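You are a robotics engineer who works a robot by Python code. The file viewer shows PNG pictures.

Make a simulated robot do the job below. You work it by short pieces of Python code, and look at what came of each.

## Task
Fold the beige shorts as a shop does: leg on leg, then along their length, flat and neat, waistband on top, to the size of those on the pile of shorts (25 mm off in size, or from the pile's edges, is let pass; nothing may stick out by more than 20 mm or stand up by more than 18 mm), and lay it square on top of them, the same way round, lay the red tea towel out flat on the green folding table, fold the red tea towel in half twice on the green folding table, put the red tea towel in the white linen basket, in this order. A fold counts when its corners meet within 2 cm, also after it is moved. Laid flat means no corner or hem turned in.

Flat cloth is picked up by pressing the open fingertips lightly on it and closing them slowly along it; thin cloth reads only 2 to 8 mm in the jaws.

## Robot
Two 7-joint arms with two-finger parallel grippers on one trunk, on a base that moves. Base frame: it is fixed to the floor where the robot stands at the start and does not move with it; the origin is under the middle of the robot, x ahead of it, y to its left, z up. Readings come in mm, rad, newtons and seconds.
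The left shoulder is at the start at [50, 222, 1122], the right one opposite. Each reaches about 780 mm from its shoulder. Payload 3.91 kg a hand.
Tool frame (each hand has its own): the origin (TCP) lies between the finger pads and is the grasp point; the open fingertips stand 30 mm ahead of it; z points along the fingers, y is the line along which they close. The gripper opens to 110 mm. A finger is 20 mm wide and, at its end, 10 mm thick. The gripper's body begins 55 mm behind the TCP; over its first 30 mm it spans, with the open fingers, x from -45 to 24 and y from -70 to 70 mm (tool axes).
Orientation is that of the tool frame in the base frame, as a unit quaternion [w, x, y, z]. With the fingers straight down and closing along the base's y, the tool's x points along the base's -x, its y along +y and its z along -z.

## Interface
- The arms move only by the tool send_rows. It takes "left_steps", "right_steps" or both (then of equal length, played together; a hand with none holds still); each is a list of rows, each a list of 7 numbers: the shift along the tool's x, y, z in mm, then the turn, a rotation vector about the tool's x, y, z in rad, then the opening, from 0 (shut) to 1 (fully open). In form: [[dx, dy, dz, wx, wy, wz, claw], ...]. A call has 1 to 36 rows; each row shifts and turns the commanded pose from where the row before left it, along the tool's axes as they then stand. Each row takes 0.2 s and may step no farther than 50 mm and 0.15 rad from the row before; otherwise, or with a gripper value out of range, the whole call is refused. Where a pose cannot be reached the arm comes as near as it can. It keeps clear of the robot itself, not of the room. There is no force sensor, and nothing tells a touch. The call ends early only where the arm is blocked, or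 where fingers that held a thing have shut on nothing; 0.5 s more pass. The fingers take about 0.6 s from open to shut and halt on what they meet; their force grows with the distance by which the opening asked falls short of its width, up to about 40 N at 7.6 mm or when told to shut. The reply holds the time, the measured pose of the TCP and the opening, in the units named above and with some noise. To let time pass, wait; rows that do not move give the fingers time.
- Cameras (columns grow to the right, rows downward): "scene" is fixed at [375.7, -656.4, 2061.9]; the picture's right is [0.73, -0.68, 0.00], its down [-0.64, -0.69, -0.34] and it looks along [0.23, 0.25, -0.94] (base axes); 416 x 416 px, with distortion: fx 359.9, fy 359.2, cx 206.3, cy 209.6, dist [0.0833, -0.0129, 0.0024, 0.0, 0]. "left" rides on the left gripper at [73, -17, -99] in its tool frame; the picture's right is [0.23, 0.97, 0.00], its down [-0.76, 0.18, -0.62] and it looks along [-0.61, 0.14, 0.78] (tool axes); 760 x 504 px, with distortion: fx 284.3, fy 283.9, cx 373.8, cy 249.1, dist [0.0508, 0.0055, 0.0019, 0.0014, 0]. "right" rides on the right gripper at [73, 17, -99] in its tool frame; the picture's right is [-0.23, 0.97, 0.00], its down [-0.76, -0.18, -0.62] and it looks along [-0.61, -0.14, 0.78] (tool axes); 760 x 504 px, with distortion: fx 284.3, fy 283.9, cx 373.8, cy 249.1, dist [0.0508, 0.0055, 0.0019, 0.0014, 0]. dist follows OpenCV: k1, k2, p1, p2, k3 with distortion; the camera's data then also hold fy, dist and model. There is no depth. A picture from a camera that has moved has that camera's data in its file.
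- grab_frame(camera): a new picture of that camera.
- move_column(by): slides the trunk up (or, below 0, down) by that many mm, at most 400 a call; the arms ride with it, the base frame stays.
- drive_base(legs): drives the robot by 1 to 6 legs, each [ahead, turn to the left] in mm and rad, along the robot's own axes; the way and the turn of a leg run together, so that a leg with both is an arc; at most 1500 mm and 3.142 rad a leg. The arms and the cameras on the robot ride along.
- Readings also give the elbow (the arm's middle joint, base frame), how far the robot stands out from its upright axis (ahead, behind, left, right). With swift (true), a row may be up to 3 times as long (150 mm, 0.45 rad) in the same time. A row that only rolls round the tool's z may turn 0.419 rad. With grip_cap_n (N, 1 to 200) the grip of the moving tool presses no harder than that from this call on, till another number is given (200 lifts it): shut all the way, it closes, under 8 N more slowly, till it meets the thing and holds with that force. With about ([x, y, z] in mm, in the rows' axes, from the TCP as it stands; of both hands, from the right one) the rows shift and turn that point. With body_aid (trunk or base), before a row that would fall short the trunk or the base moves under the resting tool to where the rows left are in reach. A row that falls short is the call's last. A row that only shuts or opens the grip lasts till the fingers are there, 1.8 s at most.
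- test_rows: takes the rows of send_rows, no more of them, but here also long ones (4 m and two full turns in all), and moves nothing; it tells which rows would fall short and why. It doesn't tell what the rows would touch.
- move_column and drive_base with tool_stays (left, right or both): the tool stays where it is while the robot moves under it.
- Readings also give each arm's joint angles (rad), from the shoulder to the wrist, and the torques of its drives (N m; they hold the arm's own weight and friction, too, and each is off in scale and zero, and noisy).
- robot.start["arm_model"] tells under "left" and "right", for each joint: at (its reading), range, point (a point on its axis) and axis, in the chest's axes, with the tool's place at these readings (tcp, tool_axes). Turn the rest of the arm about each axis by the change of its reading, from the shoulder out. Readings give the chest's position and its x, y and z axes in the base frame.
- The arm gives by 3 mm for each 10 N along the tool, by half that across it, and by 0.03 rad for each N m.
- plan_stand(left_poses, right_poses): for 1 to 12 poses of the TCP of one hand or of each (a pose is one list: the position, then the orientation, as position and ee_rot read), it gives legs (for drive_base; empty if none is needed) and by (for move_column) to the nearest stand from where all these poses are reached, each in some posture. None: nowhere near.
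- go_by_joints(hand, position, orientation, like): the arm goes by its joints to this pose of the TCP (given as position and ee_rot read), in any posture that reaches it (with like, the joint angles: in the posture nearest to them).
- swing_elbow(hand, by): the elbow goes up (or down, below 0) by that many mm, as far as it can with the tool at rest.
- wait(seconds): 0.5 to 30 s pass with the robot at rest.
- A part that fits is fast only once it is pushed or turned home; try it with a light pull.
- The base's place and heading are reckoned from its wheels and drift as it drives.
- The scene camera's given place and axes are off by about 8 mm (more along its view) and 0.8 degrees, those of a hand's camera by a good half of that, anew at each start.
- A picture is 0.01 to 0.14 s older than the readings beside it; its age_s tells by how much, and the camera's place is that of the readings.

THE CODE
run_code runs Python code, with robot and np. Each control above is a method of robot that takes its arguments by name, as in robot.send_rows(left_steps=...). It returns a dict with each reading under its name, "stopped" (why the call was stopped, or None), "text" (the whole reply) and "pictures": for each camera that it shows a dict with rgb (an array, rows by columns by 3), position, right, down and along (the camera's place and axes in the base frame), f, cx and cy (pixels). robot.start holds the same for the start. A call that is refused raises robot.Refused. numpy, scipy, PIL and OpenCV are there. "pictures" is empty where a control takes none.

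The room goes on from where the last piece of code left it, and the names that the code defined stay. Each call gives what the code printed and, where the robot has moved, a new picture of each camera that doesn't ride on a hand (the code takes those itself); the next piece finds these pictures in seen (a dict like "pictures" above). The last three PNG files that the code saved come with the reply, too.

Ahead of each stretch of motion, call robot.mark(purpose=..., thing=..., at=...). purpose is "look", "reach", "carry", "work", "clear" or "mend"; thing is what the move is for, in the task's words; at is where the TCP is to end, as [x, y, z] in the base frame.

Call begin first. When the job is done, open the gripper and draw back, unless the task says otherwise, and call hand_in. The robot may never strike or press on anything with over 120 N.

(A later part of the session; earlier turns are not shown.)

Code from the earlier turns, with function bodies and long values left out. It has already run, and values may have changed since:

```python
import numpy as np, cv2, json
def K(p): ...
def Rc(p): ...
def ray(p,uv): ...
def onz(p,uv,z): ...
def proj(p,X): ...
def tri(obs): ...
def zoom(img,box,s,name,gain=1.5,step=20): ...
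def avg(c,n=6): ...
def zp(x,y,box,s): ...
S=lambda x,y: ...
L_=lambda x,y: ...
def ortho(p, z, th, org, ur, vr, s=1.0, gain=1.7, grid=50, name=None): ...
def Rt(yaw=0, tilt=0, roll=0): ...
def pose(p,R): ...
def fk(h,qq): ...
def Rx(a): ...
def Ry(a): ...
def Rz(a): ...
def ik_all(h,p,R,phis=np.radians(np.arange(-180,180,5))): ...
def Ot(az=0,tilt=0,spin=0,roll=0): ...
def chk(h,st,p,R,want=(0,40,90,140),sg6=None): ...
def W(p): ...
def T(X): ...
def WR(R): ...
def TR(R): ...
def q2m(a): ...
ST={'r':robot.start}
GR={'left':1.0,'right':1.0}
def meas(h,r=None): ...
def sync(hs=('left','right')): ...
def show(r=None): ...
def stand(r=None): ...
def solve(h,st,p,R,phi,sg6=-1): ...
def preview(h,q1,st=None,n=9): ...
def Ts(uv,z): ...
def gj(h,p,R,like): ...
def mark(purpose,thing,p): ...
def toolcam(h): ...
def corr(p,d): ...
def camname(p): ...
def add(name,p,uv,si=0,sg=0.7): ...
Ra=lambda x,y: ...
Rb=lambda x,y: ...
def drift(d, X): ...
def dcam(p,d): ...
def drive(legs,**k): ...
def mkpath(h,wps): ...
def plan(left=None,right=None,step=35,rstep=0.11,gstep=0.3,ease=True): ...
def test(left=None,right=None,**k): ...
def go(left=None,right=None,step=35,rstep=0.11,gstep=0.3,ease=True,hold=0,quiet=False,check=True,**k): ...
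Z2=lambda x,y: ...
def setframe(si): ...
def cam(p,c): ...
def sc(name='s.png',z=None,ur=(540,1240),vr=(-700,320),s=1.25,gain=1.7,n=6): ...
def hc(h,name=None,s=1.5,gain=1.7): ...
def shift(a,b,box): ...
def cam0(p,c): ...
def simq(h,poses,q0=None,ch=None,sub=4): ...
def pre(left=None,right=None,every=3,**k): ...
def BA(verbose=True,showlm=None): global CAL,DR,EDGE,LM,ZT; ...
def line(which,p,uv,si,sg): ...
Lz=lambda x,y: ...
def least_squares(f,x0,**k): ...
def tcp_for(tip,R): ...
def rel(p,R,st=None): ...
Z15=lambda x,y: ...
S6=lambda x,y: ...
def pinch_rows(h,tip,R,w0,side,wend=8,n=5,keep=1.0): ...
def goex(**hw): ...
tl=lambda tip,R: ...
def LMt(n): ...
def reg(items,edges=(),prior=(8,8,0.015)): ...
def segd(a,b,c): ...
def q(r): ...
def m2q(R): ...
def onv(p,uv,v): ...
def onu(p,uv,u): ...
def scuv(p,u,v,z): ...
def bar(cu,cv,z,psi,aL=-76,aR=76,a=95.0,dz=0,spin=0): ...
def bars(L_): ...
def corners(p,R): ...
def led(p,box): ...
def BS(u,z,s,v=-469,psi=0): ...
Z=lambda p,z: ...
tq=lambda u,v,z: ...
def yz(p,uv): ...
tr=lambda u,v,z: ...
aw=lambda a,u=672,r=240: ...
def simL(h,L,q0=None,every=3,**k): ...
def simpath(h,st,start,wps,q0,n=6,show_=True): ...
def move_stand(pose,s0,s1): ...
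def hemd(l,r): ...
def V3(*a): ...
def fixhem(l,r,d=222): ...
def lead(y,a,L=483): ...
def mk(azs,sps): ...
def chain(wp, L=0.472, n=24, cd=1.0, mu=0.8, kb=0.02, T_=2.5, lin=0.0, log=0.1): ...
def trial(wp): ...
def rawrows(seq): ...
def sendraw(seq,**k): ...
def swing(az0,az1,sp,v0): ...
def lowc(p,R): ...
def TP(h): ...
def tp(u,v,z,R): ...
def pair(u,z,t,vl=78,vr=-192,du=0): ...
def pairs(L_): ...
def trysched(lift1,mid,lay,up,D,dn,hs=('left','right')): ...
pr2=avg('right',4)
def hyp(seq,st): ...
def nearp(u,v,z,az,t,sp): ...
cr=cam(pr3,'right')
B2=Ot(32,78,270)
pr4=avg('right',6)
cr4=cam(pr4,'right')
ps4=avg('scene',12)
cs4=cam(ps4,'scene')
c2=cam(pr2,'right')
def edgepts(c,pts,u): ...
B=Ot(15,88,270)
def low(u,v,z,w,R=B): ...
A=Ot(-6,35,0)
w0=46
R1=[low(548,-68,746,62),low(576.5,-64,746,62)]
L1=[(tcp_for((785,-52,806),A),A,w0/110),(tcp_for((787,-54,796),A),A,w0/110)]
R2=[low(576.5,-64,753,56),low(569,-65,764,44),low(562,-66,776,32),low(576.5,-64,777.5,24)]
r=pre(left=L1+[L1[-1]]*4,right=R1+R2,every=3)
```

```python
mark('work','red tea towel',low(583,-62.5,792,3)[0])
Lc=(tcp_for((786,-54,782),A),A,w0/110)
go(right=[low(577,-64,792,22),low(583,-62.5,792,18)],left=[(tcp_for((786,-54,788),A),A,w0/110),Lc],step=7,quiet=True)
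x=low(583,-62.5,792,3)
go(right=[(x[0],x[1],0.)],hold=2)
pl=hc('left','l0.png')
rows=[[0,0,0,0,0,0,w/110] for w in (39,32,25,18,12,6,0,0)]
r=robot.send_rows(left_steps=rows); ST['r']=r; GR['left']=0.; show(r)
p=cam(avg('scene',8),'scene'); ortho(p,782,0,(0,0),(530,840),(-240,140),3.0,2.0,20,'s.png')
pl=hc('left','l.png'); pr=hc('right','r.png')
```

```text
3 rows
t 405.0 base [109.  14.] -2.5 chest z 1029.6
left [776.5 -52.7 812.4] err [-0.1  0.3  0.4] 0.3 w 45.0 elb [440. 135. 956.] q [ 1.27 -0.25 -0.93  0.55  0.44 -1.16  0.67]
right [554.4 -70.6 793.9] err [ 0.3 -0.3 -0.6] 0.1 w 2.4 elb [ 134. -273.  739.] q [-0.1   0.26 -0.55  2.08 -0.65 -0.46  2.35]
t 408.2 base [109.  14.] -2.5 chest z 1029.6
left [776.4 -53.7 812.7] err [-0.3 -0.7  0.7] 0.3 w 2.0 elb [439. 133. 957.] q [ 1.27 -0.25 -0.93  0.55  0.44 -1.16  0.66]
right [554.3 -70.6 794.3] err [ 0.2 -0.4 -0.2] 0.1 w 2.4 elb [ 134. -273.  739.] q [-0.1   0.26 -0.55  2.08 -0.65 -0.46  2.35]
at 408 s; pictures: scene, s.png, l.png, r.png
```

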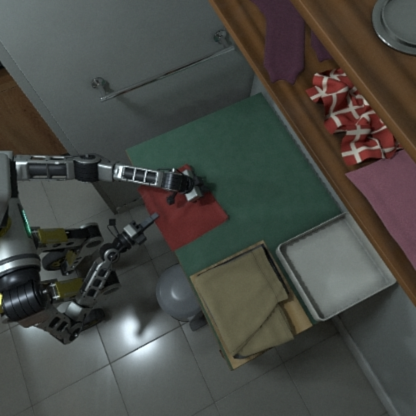

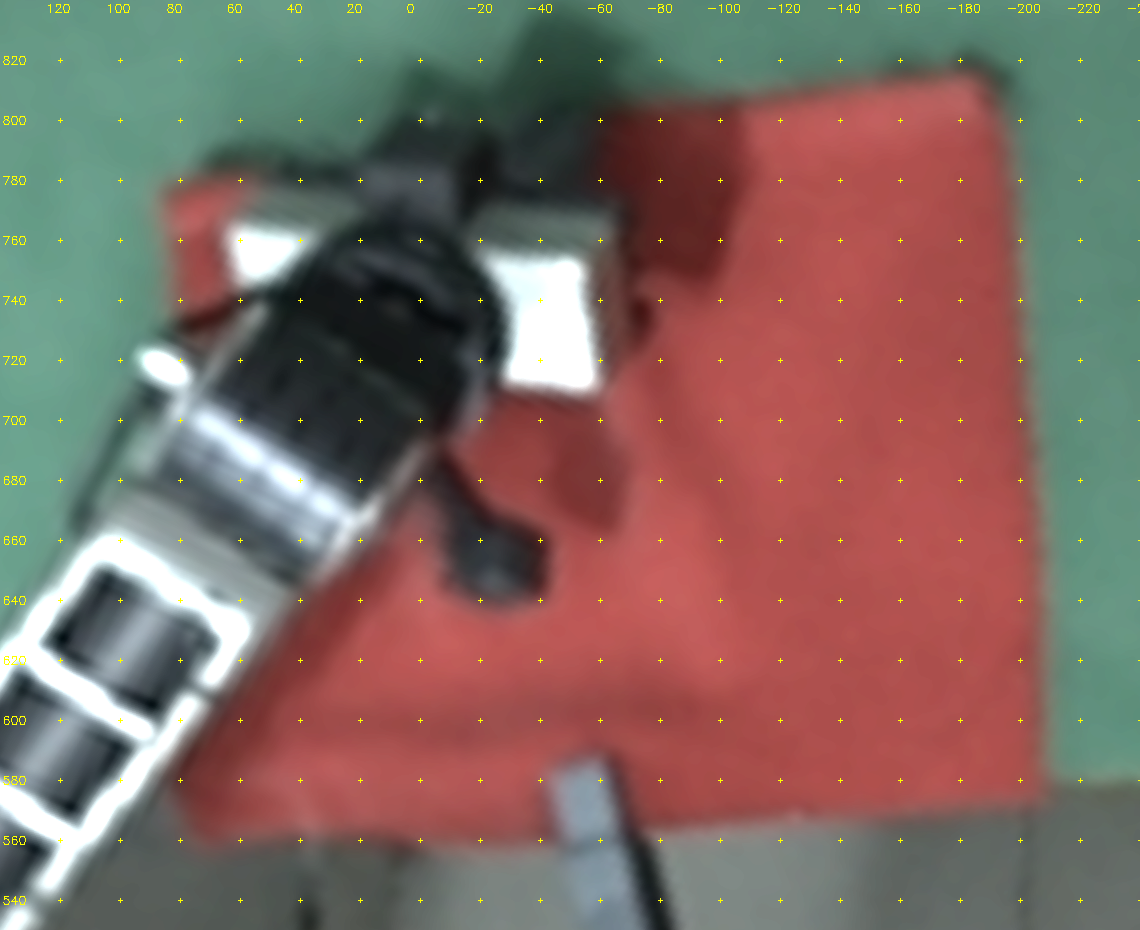

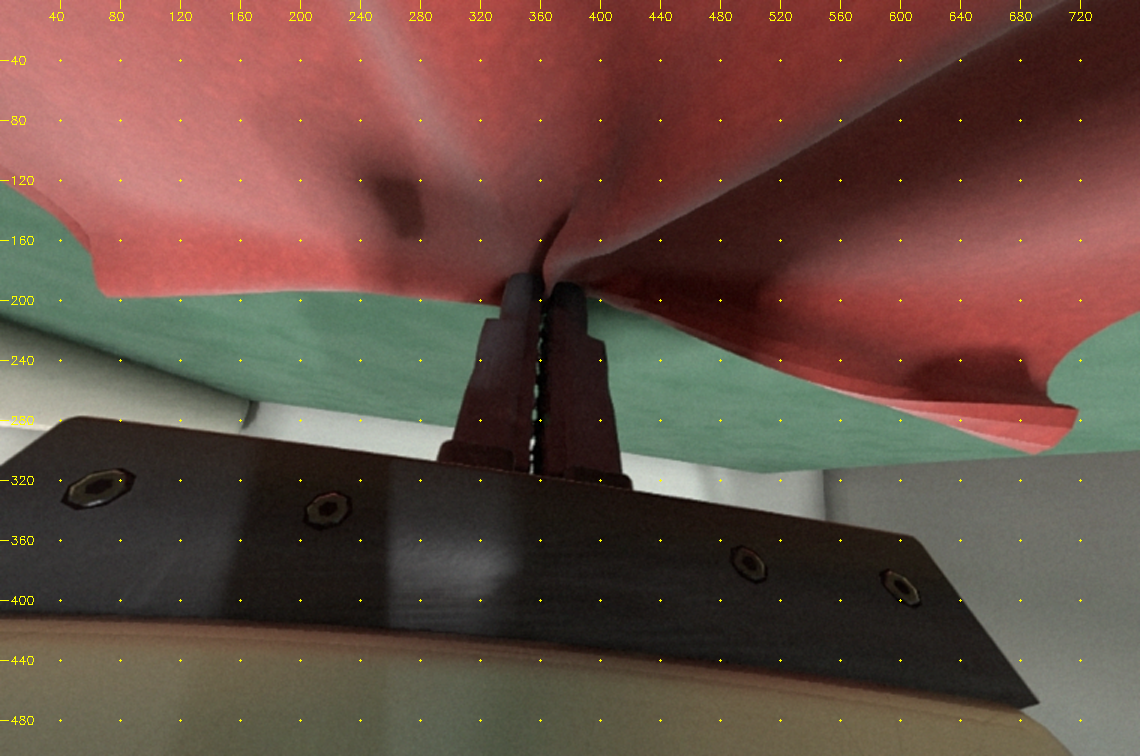

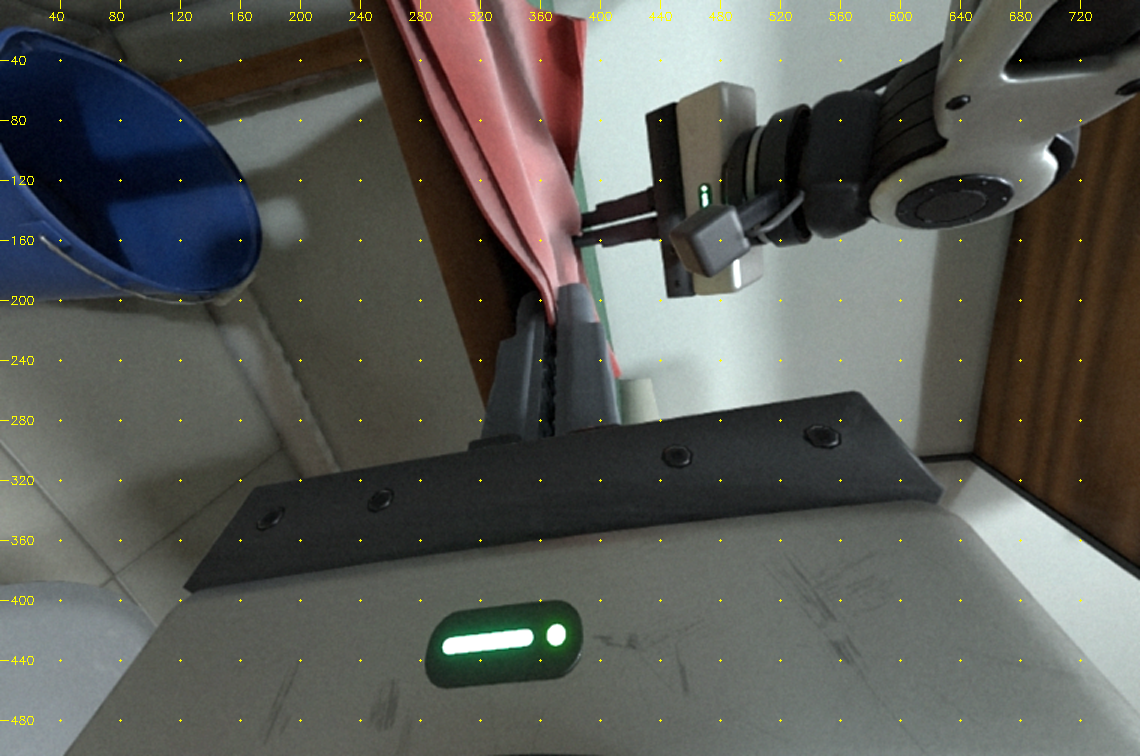

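```python
def farp(u,v,z,az,t,roll=0):
    R=Ot(az,t,0,roll); return (V3(u,v,z)-R@np.array([9.5,0,30.]),R,0.)
print(farp(786,-54,782,-6,35)[0],TP('left')[0])
Ls=[farp(786,-58,810,-7,38),farp(787,-85,870,-12,46),farp(788,-125,942,-18,55)]
Rs=[nearp(583,-67,815,15,87,270),nearp(583,-92,870,15,85,270),nearp(583,-130,938,15,84,272)]
r=pre(left=Ls,right=Rs,every=3,step=22)
if 'every row' in r['text']:
    mark('work','red tea towel',Rs[-1][0])
    go(left=Ls,right=Rs,step=20)
    p=avg('scene'); zoom(p,(130,150,250,270),9,'s.png',1.9,10)
    pl=hc('left','l.png'); pr=hc('right','r.png')
```

```text
[776.626 -53.015 812.024] [776.626 -53.015 812.024]
l 0 tcp [776. -54. 824.] wr [664. -42. 977.] elb [441. 140. 956.] [ 1.27 -0.23 -0.93  0.61  0.44 -1.18  0.68] 0
l 3 tcp [773. -75. 883.] wr [ 643.  -50. 1020.] elb [446. 152. 961.] [ 1.29 -0.19 -0.94  0.81  0.41 -1.21  0.69] 0
l 6 tcp [ 771. -104.  940.] wr [ 628.  -63. 1059.] elb [448. 147. 977.] [ 1.35 -0.2  -0.94  0.86  0.39 -1.17  0.67] 0
l 8 tcp [ 770. -119.  967.] wr [ 622.  -71. 1076.] elb [448. 142. 987.] [ 1.38 -0.22 -0.93  0.86  0.39 -1.14  0.66] 0
r 0 tcp [554. -72. 804.] wr [ 371. -121.  812.] elb [ 141. -281.  740.] [-0.08  0.28 -0.57  2.11 -0.61 -0.51  2.34] 0
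r 3 tcp [554. -93. 859.] wr [ 371. -142.  873.] elb [ 177. -319.  754.] [ 0.06  0.41 -0.58  2.29 -0.37 -0.75  2.25] 0
r 6 tcp [ 554. -122.  914.] wr [ 372. -171.  933.] elb [ 212. -355.  777.] [ 0.2   0.53 -0.52  2.42 -0.12 -0.94  2.2 ] 0
r 8 tcp [ 554. -138.  941.] wr [ 379. -187.  957.] elb [ 229. -368.  790.] [ 0.27  0.58 -0.46  2.43  0.01 -0.99  2.17] 7
9 rows: every row is in reach
10 rows
t 411.0 base [109.  14.] -2.5 chest z 1028.9
left [ 769.2 -119.5  966.6] err [-0.6 -0.4 -0.4] 0.4 w 1.9 elb [448. 142. 985.] q [ 1.38 -0.22 -0.93  0.87  0.38 -1.14  0.66]
right [ 553.6 -138.4  940.5] err [-0.5 -0.7 -0.6] 0.5 w 2.4 elb [ 227. -373.  791.] q [ 0.27  0.6  -0.46  2.46 -0.01 -1.01  2.2 ]
at 413 s; pictures: scene, s.png, l.png, r.png
```

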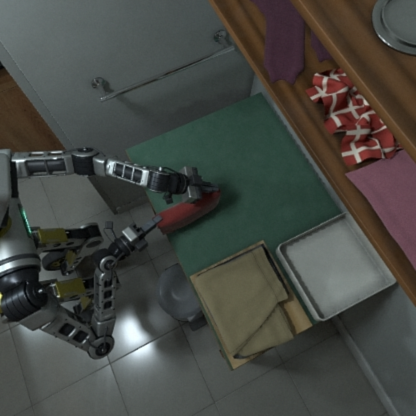

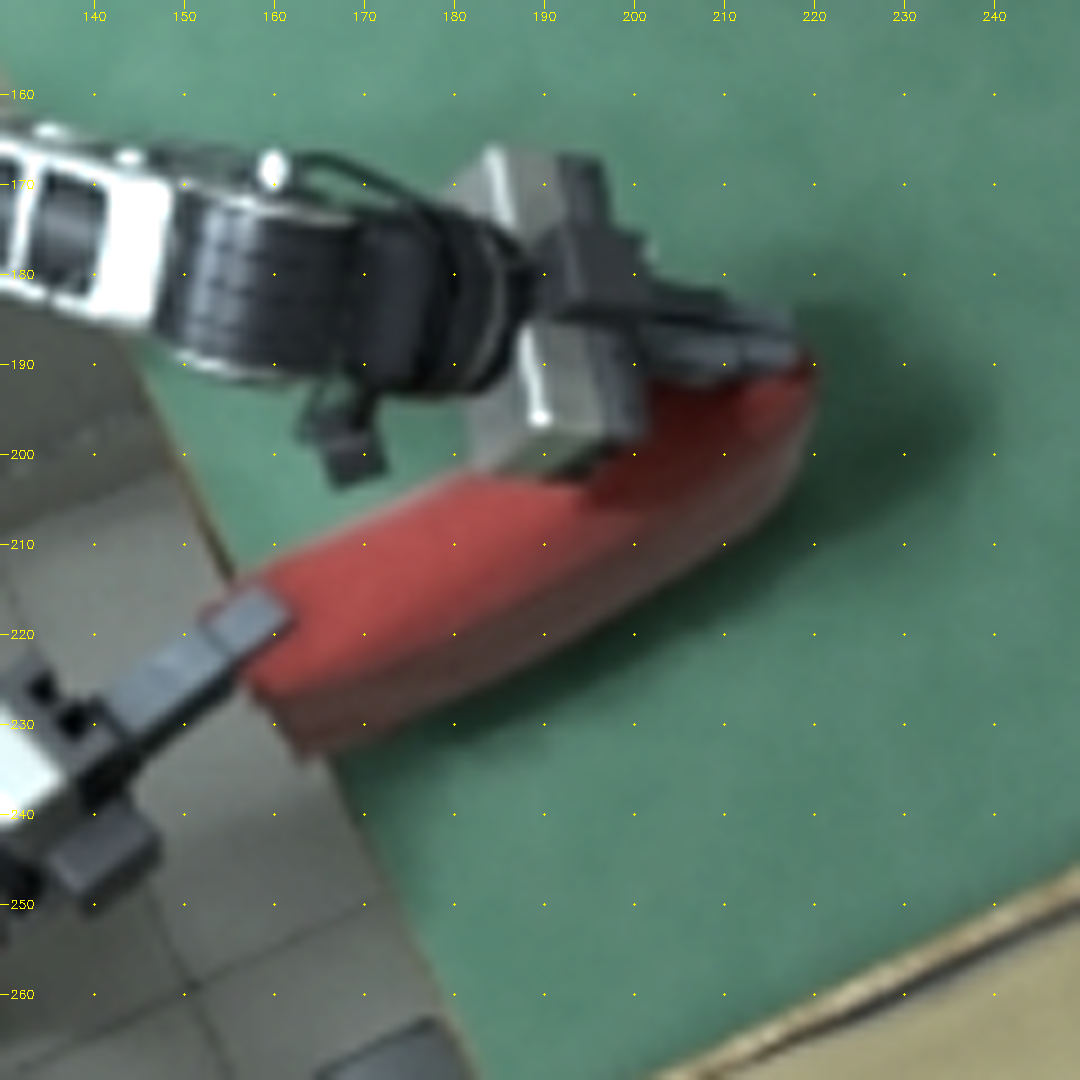

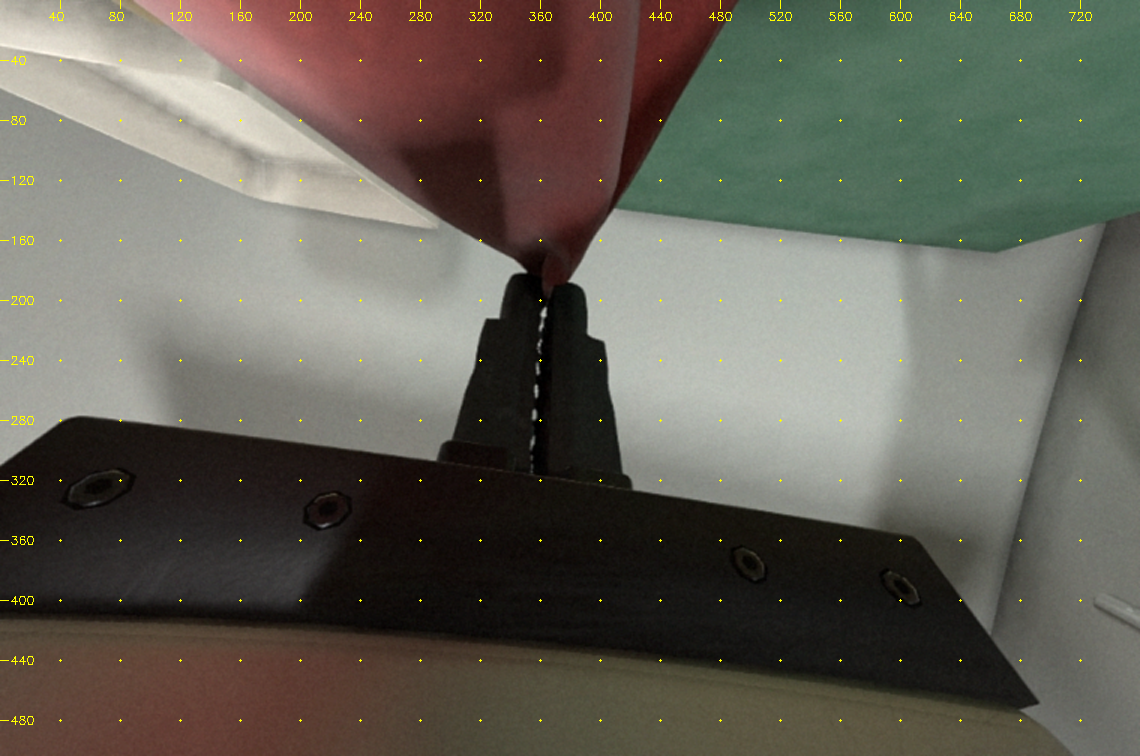

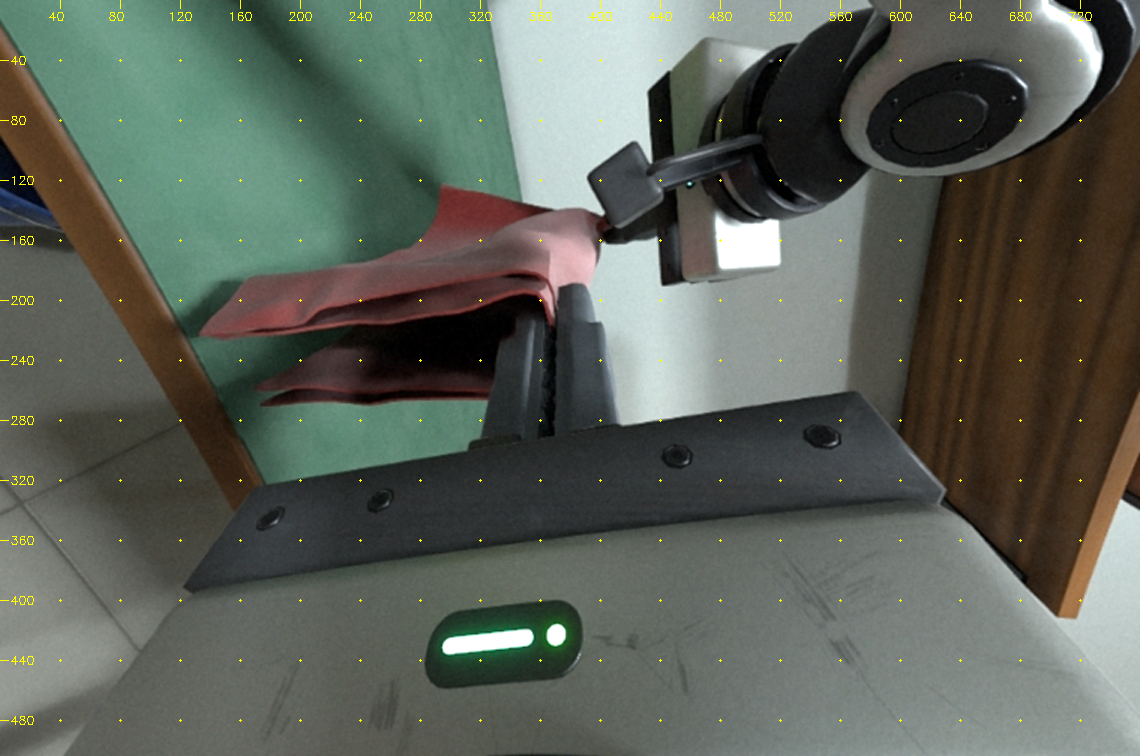

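```python
cr=cam(avg('right',4),'right'); ps=avg('scene',10); cs=cam(ps,'scene'); cl=cam(avg('left',2),'left')
print(cr['position'].round(),cl['position'].round())
for n,uv,us in (('Lnear',(134,223),(545,555,565)),('Rnear1',(172,258),(555,565,575)),('Rnear2',(174,270),(555,565,575)),('Lfar',(296,124),(740,765,790,815)),('Lmid',(274,163),(680,720,760))):
    print(n,[onu(cr,uv,u).round().tolist() for u in us])
print('Rnear scene',tri([(cr,(174,270)),(cs,(163.5,234))]))
for uv in ((213,208.5),(218,201),(190,222)): print(uv,[onz(cs,uv,z).round().tolist() for z in (795,815,850)])
zoom(avg('right',4),(120,100,420,300),4,'r.png',2.2,20)
```

```text
[433. -90. 967.] [658. -94. 959.]
Lnear [[545.0, -114.0, 832.0], [555.0, -117.0, 820.0], [565.0, -119.0, 807.0]]
Rnear1 [[555.0, -138.0, 830.0], [565.0, -142.0, 819.0], [575.0, -146.0, 808.0]]
Rnear2 [[555.0, -145.0, 828.0], [565.0, -149.0, 817.0], [575.0, -154.0, 805.0]]
Lfar [[740.0, -77.0, 842.0], [765.0, -76.0, 831.0], [790.0, -75.0, 821.0], [815.0, -73.0, 811.0]]
Lmid [[680.0, -106.0, 837.0], [720.0, -109.0, 816.0], [760.0, -112.0, 795.0]]
Rnear scene (array([ 570.072, -148.476,  813.757]), [3.1, 3.1])
(213, 208.5) [[779.0, -135.0, 795.0], [775.0, -142.0, 815.0], [768.0, -153.0, 850.0]]
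(218, 201) [[810.0, -117.0, 795.0], [805.0, -124.0, 815.0], [798.0, -135.0, 850.0]]
(190, 222) [[679.0, -143.0, 795.0], [676.0, -150.0, 815.0], [672.0, -160.0, 850.0]]
at 413 s; pictures: r.png
```

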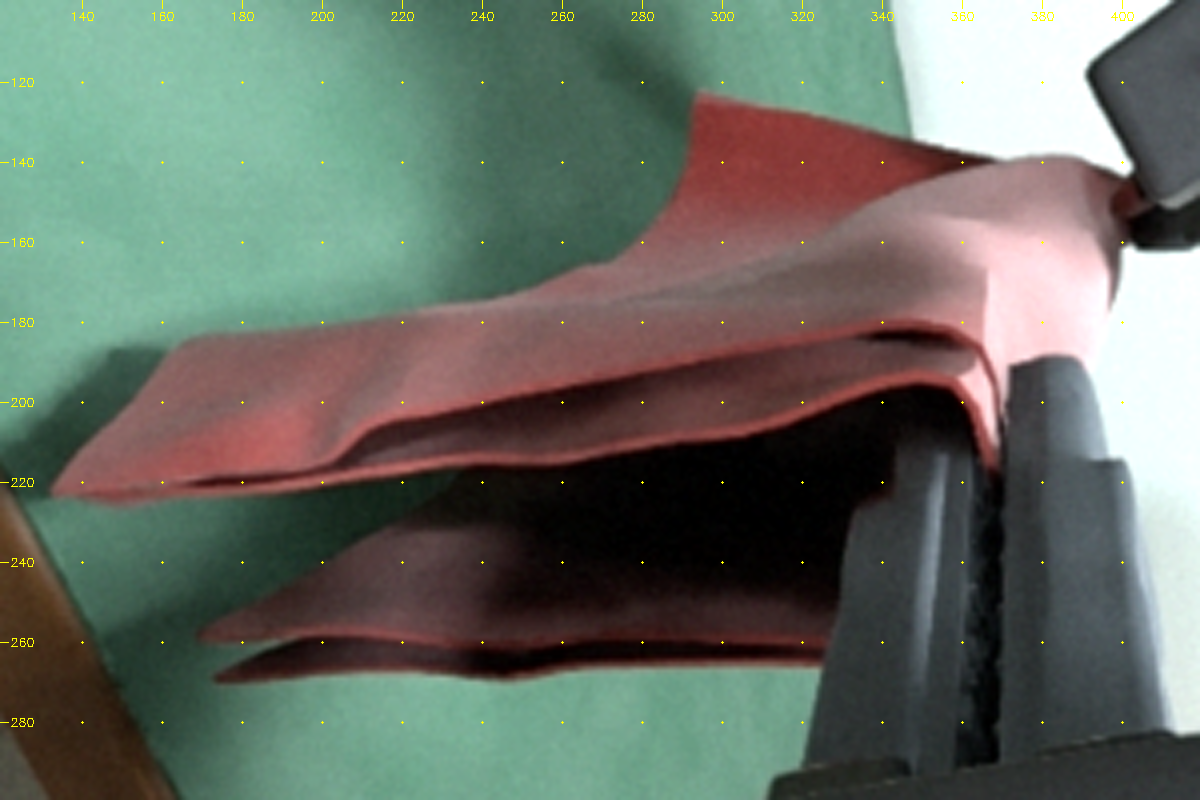

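```python
Ls=[farp(788,-105,922,-16,52),farp(788,-70,908,-14,49,-4),farp(788,-25,898,-11,46,-8),farp(788,20,880,-8,43,-13),farp(788,65,850,-5,40,-18),farp(788,100,820,-2,38,-23),farp(788,128,798,0,36,-26)]
Rs=[nearp(583,-110,915,15,84,280),nearp(583,-75,900,16,84,292),nearp(583,-30,888,18,83,305),nearp(583,15,870,20,82,320),nearp(583,60,843,22,81,338),nearp(583,95,817,24,80,352),nearp(583,123,799,25,80,360)]
print([lowc(*x[:2]) for x in Ls[-2:]+Rs[-2:]])
r=pre(left=Ls,right=Rs,every=4,step=20,rstep=0.12)
if 'every row' in r['text']:
    mark('work','red tea towel',Rs[5][0])
    go(left=Ls[:6],right=Rs[:6],step=18,rstep=0.12)
    p=sc('s.png',ur=(500,900),vr=(-250,260),s=2.2)
    pl=hc('left','l.png'); pr=hc('right','r.png')
```

```text
[array([788., 114., 814.]), array([788., 141., 791.]), array([587.,  82., 805.]), array([588., 109., 789.])]
l 0 tcp [ 770. -113.  959.] wr [ 623.  -68. 1071.] elb [449. 144. 983.] [ 1.37 -0.21 -0.93  0.87  0.39 -1.15  0.66] 0
l 4 tcp [773. -47. 931.] wr [ 635.   -3. 1055.] elb [453. 196. 951.] [ 1.26 -0.04 -0.87  1.07  0.45 -1.24  0.68] 0
l 8 tcp [775.  26. 908.] wr [ 646.   75. 1039.] elb [447. 249. 923.] [ 1.16  0.13 -0.77  1.21  0.55 -1.28  0.69] 0
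l 12 tcp [776.  90. 866.] wr [ 657.  147. 1001.] elb [429. 290. 895.] [ 1.04  0.26 -0.67  1.26  0.66 -1.23  0.66] 0
l 16 tcp [778. 141. 825.] wr [666. 208. 963.] elb [412. 316. 878.] [ 0.95  0.35 -0.59  1.22  0.79 -1.17  0.6 ] 0
r 0 tcp [ 554. -132.  932.] wr [ 372. -180.  952.] elb [ 227. -371.  791.] [ 0.27  0.59 -0.5   2.45 -0.05 -1.    2.17] 0
r 4 tcp [554. -66. 899.] wr [ 374. -121.  919.] elb [ 250. -343.  782.] [ 0.35  0.5  -0.79  2.34 -0.3  -1.02  1.92] 0
r 8 tcp [555.   3. 875.] wr [378. -61. 901.] elb [ 289. -310.  785.] [ 0.49  0.38 -1.03  2.2  -0.41 -1.08  1.65] 0
r 12 tcp [556.  62. 838.] wr [383. -10. 869.] elb [ 319. -282.  794.] [ 0.61  0.28 -1.24  2.02 -0.49 -1.08  1.4 ] 0
r 16 tcp [556. 111. 804.] wr [387.  31. 837.] elb [ 337. -251.  800.] [ 0.68  0.18 -1.38  1.83 -0.55 -1.06  1.26] 0
17 rows: every row is in reach
STOPPED stopped in row 15 (left hand): the arm was blocked; the commanded pose is now the measured one
t 416.6 base [109.  14.] -2.1 chest z 1029.6
left [776.2  79.7 872. ] err [ -0.8 -32.1  25. ] 5.2 w 1.9 elb [432. 286. 901.] q [ 1.06  0.25 -0.7   1.25  0.65 -1.23  0.67]
right [556.7  53.7 843.5] err [  0.7 -29.3  21.3] 12.7 w 2.4 elb [ 311. -285.  791.] q [ 0.58  0.3  -1.2   2.04 -0.49 -1.07  1.43]
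clock: 416.6
left_position: [769.3, -144.4, 872.0]
left_ee_rot: [0.313, 0.118, 0.917, -0.216]
left_grip_width: 1.9
left_joint angles: [1.059, 0.253, -0.698, 1.255, 0.651, -1.23, 0.672]
left_joint torques: [16.16, -0.1, 5.25, 5.34, -0.41, 1.03, -0.13]
left_elbow: [499.0, 152.0, 901.0]
right_position: [551.6, -106.0, 843.5]
right_ee_rot: [0.634, 0.097, 0.753, 0.146]
right_grip_width: 2.4
right_joint angles: [0.579, 0.297, -1.201, 2.04, -0.489, -1.066, 1.431]
right_joint torques: [9.55, -1.76, 3.12, 7.14, -0.89, 0.47, 0.09]
right_elbow: [219.0, -359.0, 791.0]
left joints allow a turn about the tool's z of: [4.014, -2.967]
right joints allow a turn about the tool's z of: [1.396, -5.934]
trunk travel left (down, up): [-272.0, 211.0]
robot x, y, heading: [111.2, -15.1, -0.33]
stands out: [690.0, 290.0, 360.0, 350.0]
chest position: [111.3, -14.1, 1029.6]
chest axes: [[0.9444, -0.3287, 0.0001], [0.3287, 0.9444, 0.0005], [-0.0003, -0.0004, 1.0]]
stopped in row 15 (left hand): the arm was blocked; the commanded pose is now the measured one
Traceback (most recent call last):
  File "code202", line 7, in <module>
    go(left=Ls[:6],right=Rs[:6],step=18,rstep=0.12)
    ~~^^^^^^^^^^^^^^^^^^^^^^^^^^^^^^^^^^^^^^^^^^^^^
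  File "code18", line 48, in go
    show(r); print(r['text']); sync(list(out)); raise RuntimeError('stopped')
                                                ^^^^^^^^^^^^^^^^^^^^^^^^^^^^^
RuntimeError: stopped
at 417 s; pictures: scene
```

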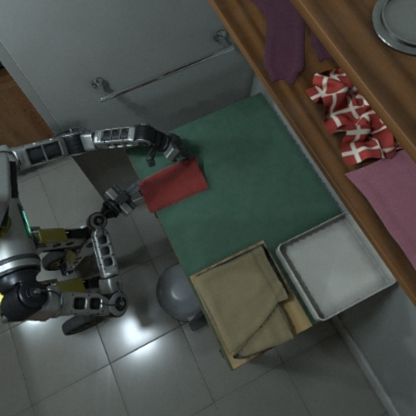

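```python
ps=avg('scene',8); zoom(ps,(20,90,260,240),5,'s.png',1.9,20)
mark('mend','red tea towel',TP('left')[0])
r=robot.swing_elbow(hand='left',by=-34); ST['r']=r; sync(); show(r)
pl=hc('left','l.png'); pr=hc('right','r.png')
```

```text
t 417.8 base [109.  14.] -2.1 chest z 1029.5
left [776.4  80.4 872.6] err [0. 0. 0.] 0.0 w 1.9 elb [422. 236. 872.] q [ 0.95  0.07 -0.37  1.25  0.4  -1.35  0.47]
right [556.8  54.  843.3] err [0. 0. 0.] 0.0 w 2.4 elb [ 311. -285.  791.] q [ 0.58  0.3  -1.2   2.04 -0.49 -1.07  1.43]
at 418 s; pictures: scene, s.png, l.png, r.png
```

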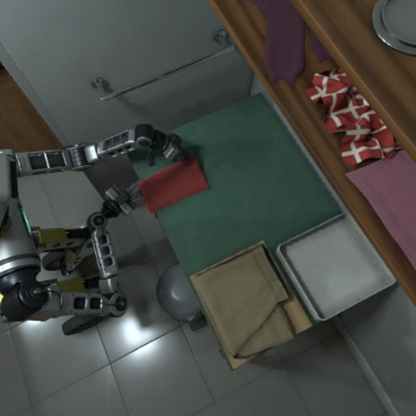

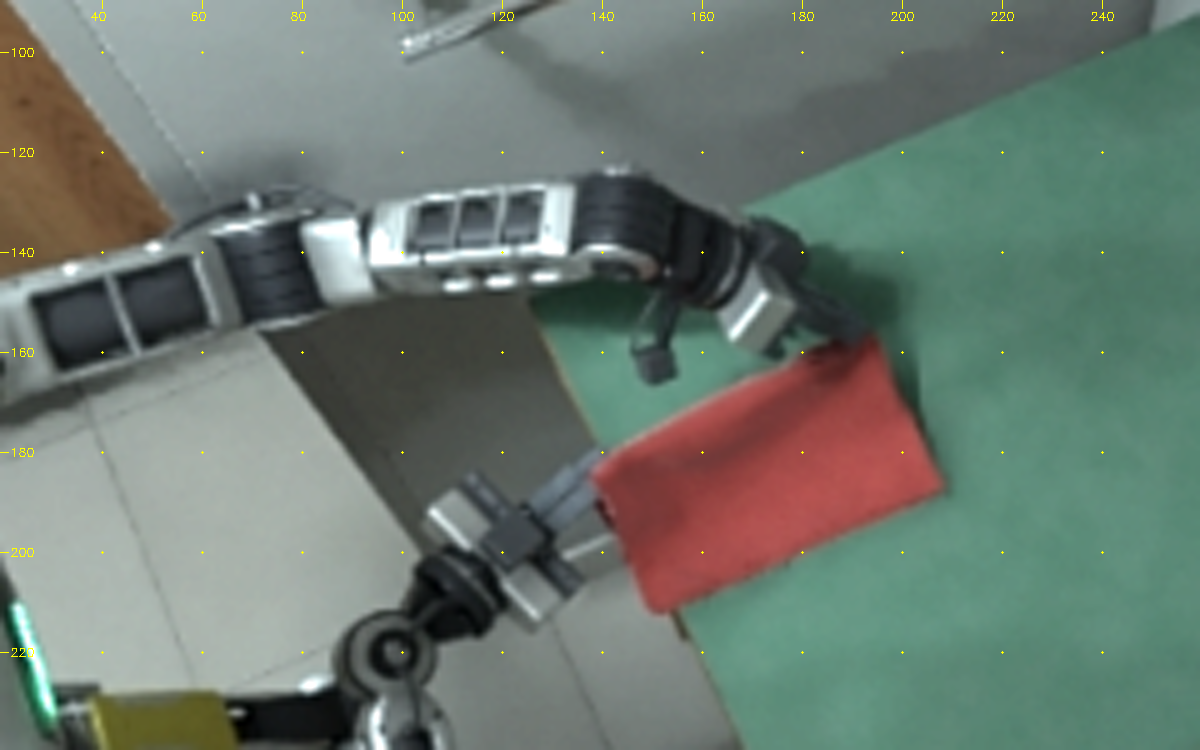

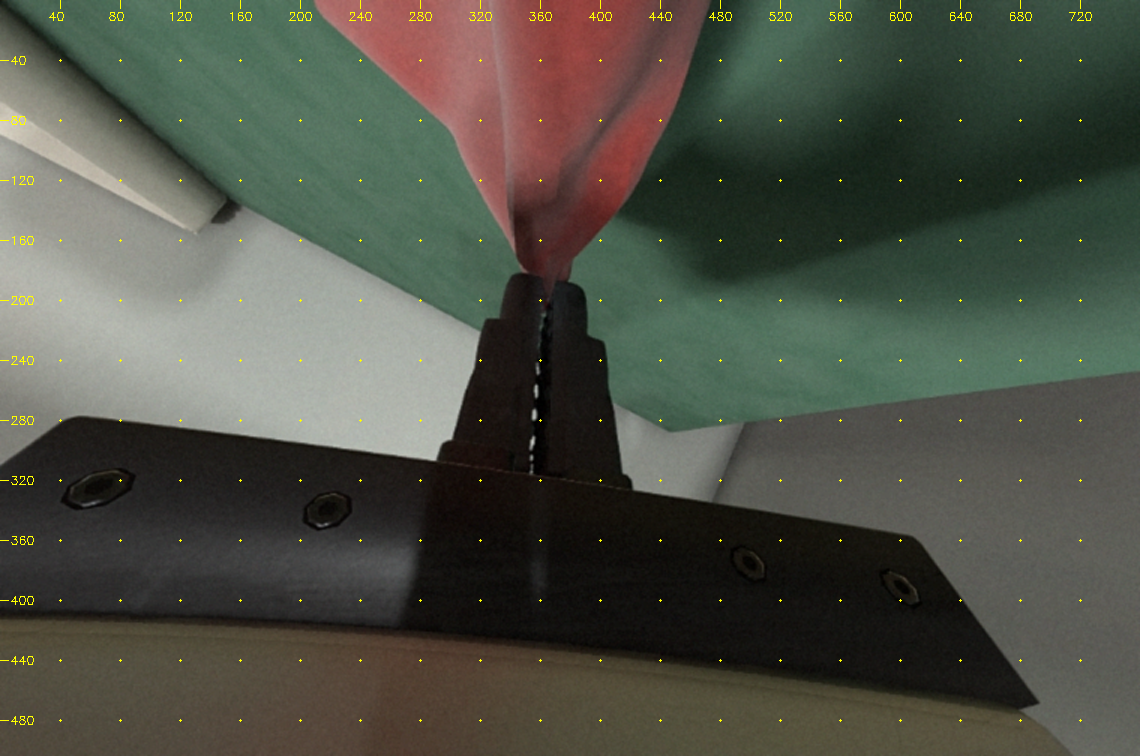

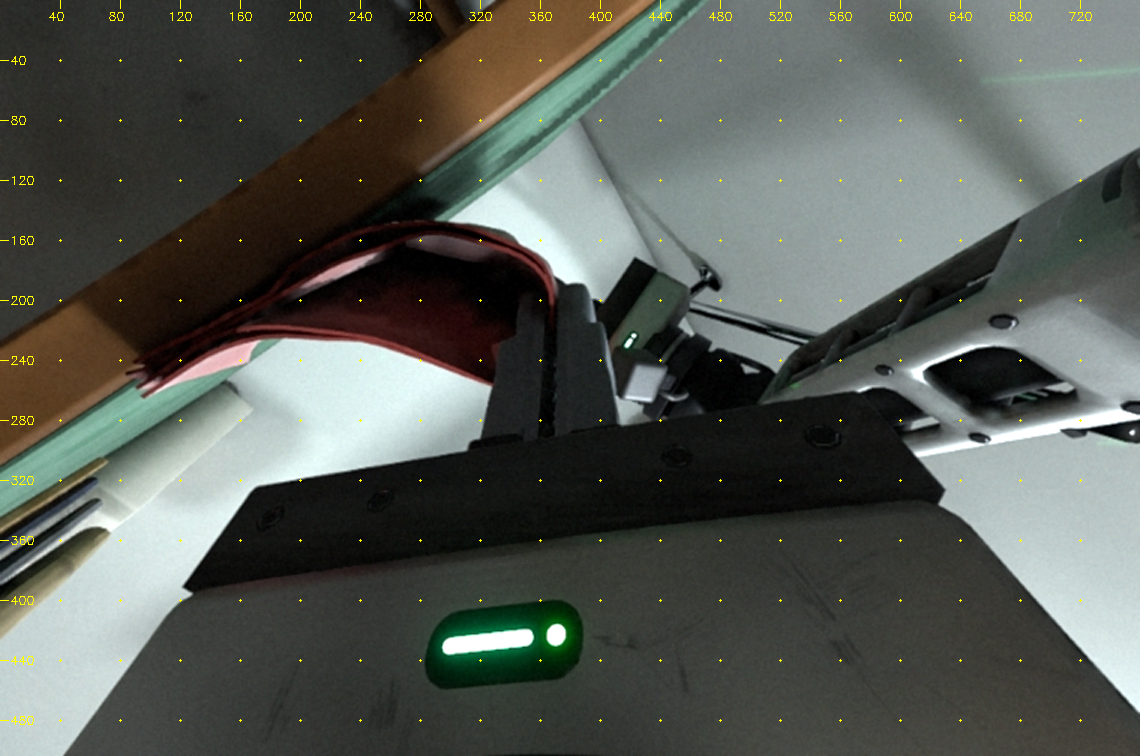

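```python
Ls2=[farp(788,100,822,0,38,-18),farp(788,124,798,2,36,-20)]
Rs2=[nearp(583,95,818,24,80,350),nearp(583,119,799,25,80,360)]
out,poses=plan(left=Ls2,right=Rs2,step=16); s=simq('left',poses['left']); ev=max(x[1][1] for x in s); print('elbow v',ev)
r=test(left=Ls2,right=Rs2,step=16)
if 'every row' in r['text'] and ev<272:
    mark('work','red tea towel',Rs2[-1][0])
    go(left=Ls2,right=Rs2,step=16)
    p=sc('s.png',ur=(500,900),vr=(-250,260),s=2.2)
    pl=hc('left','l.png'); pr=hc('right','r.png')
```

```text
elbow v 258.31599122585607
6 rows: every row is in reach
6 rows
t 420.0 base [109.  14.] -2.1 chest z 1029.1
left [777.6 133.5 826.3] err [-0.5 -0.4  0.1] 0.3 w 1.9 elb [412. 259. 858.] q [ 0.89  0.13 -0.32  1.22  0.43 -1.35  0.48]
right [555.9 106.9 803.9] err [-0.3  0.4 -0.3] 0.2 w 2.4 elb [ 333. -254.  799.] q [ 0.66  0.19 -1.37  1.84 -0.55 -1.05  1.25]
at 420 s; pictures: scene, s.png, l.png, r.png
```

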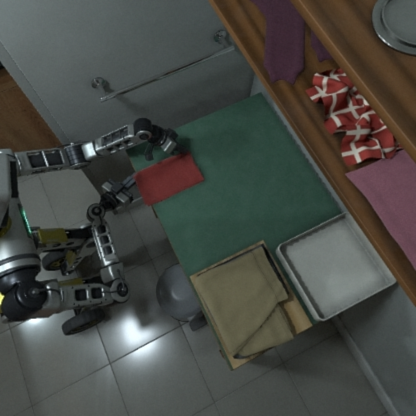

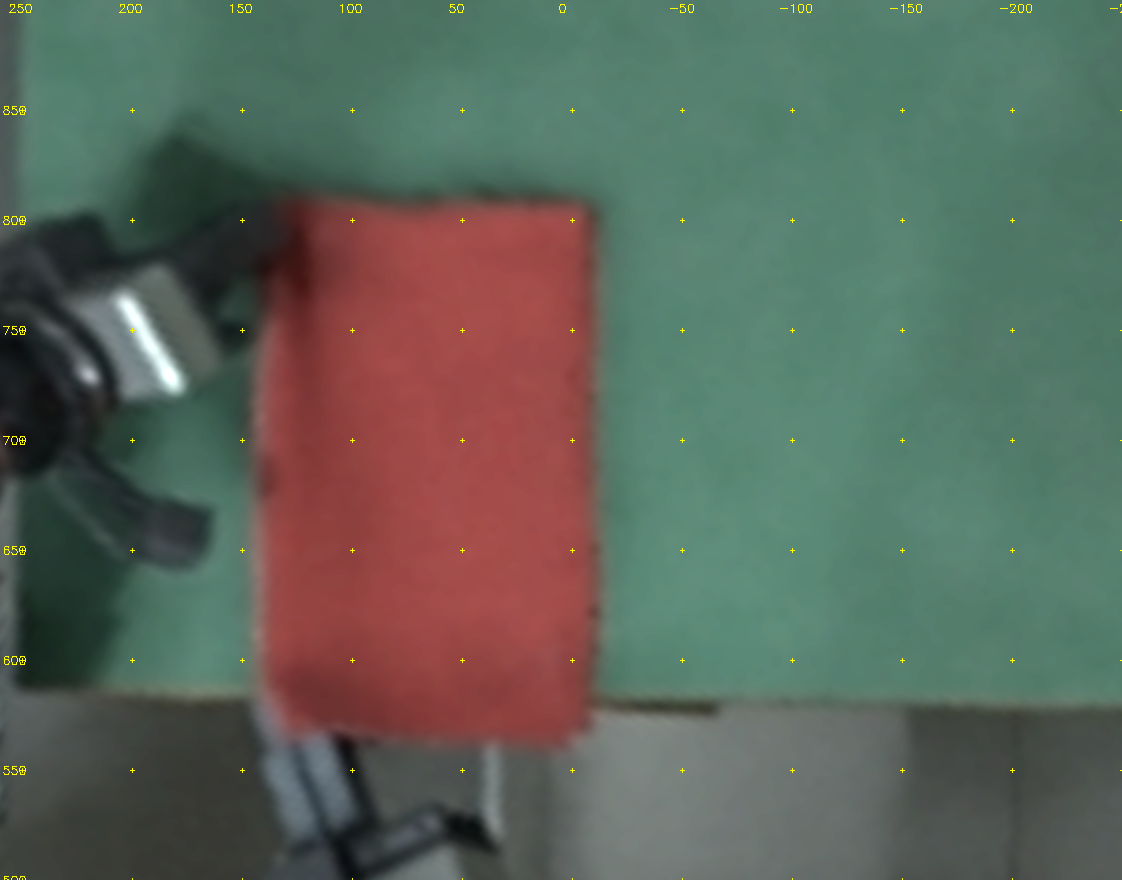

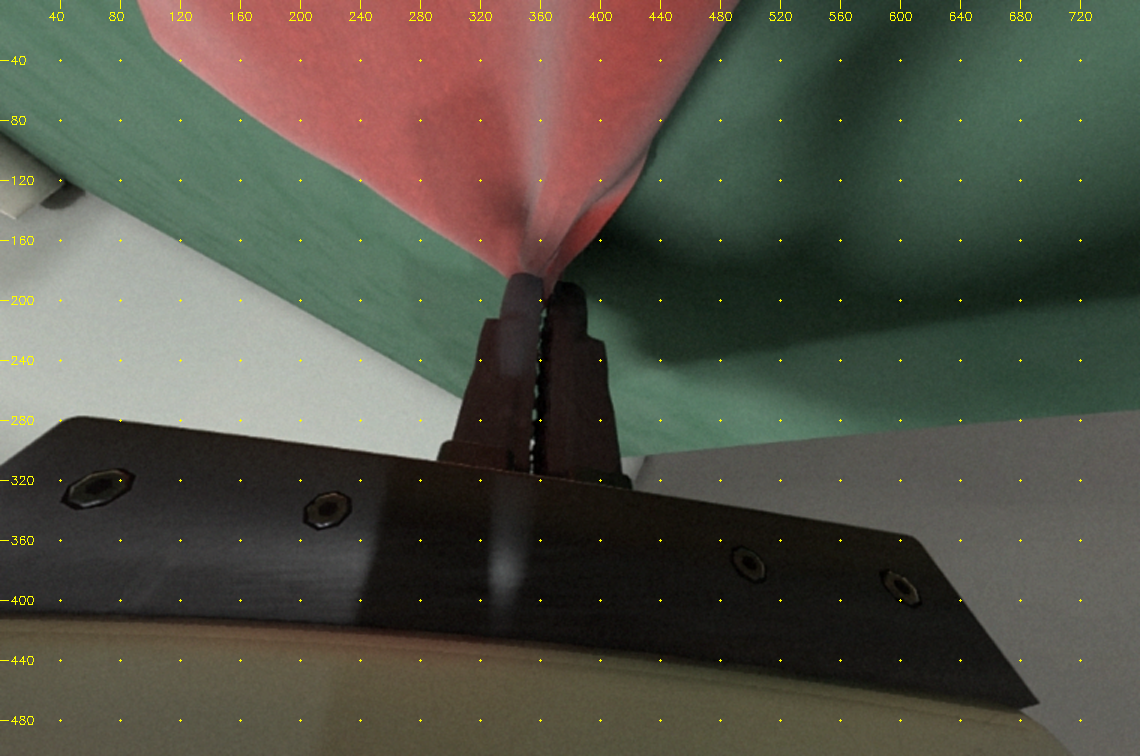

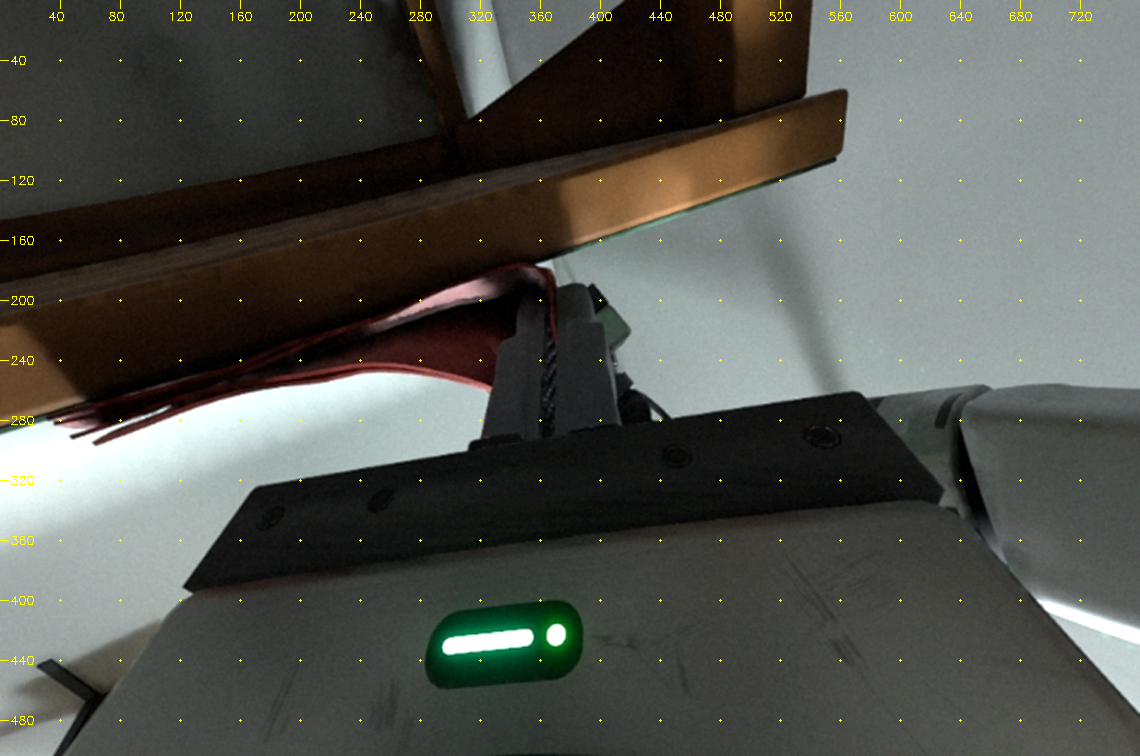

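```python
pr5=avg('right',8); cr5=cam(pr5,'right'); zoom(pr5,(10,240,190,320),7,'r.png',2.6,10)
ps5=avg('scene',16); cs5=cam(ps5,'scene'); ortho(cs5,784,0,(0,0),(545,830),(-40,160),3.6,2.0,20,'s.png')
pl5=avg('left',6); zoom(pl5,(60,0,220,110),7,'l.png',1.8,10)
print(cr5['position'].round())
```

```text
[440.  74. 746.]
at 420 s; pictures: r.png, s.png, l.png
```

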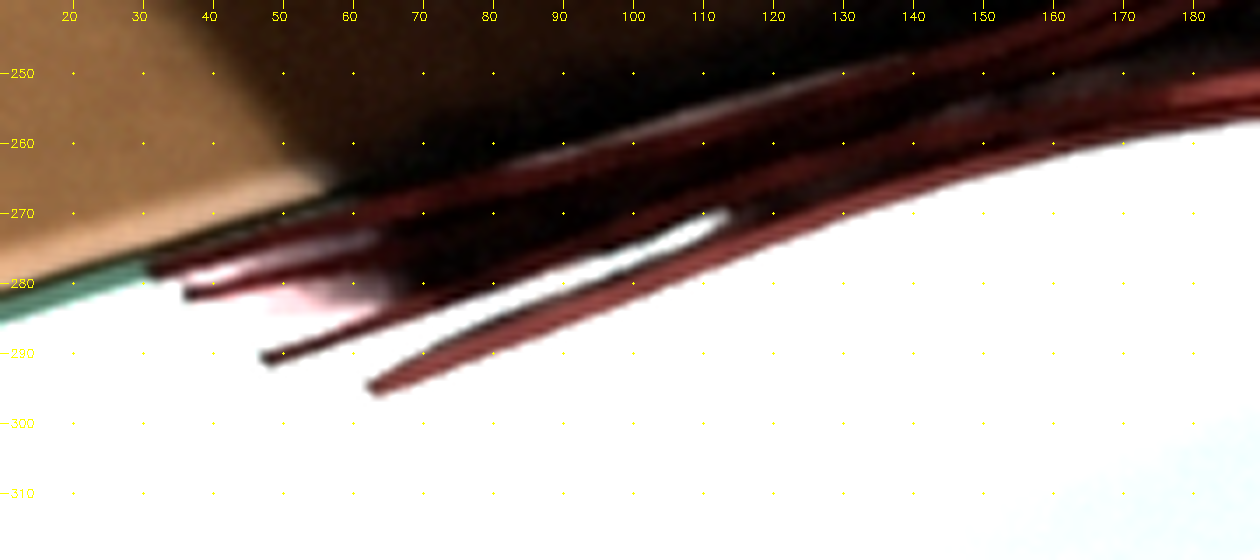

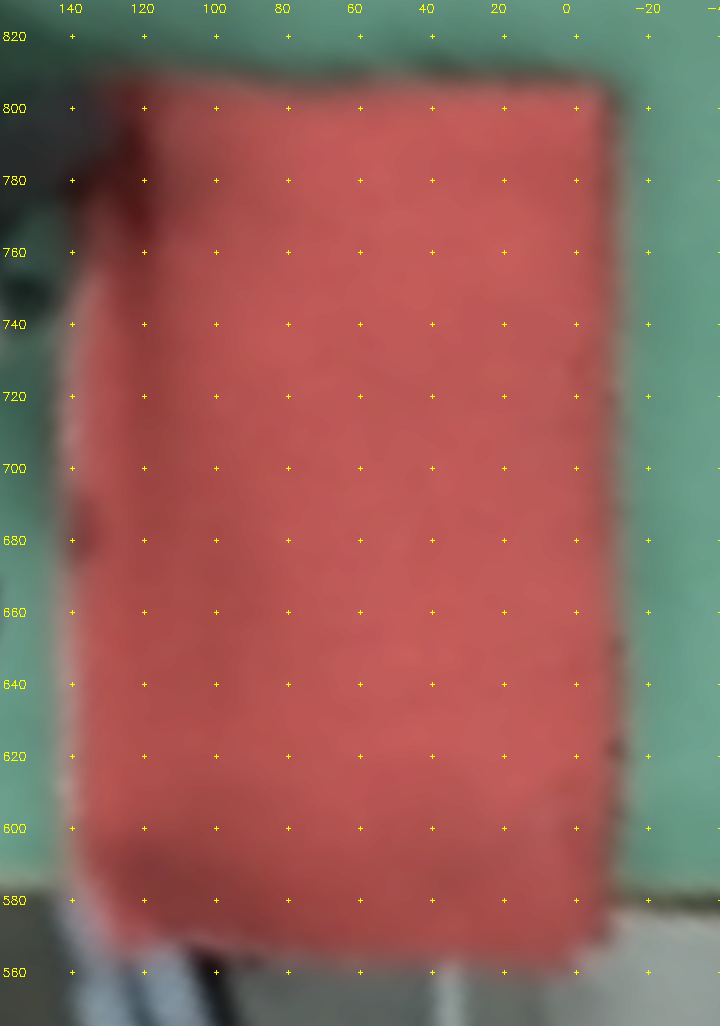

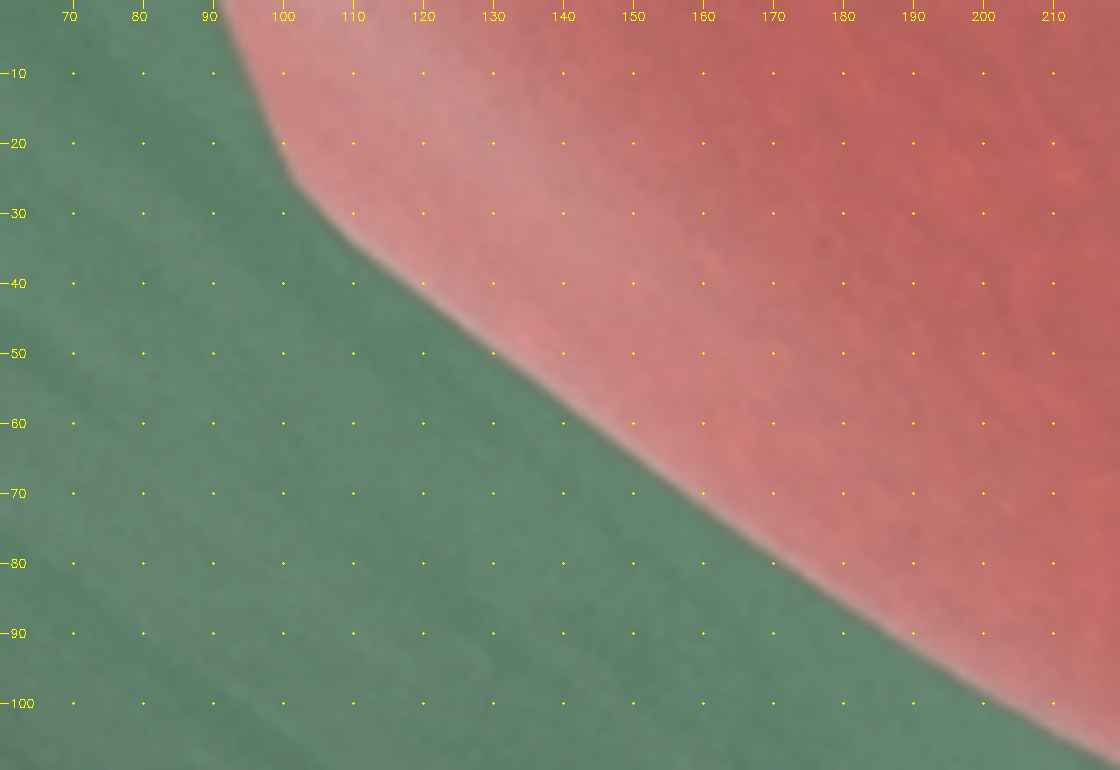

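```python
for uv in ((30.5,278),(36,282),(47,291),(62,295)): print(uv,[onu(cr5,uv,u).round(1).tolist() for u in (560,565,570)])
```

```text
(30.5, 278) [[560.0, -3.6, 773.3], [565.0, -6.9, 774.5], [570.0, -10.1, 775.6]]
(36, 282) [[560.0, -3.4, 775.0], [565.0, -6.6, 776.3], [570.0, -9.9, 777.5]]
(47, 291) [[560.0, -3.1, 778.9], [565.0, -6.3, 780.3], [570.0, -9.5, 781.6]]
(62, 295) [[560.0, -1.0, 781.7], [565.0, -4.1, 783.2], [570.0, -7.3, 784.7]]
at 420 s; pictures: none, as the robot has not moved
```

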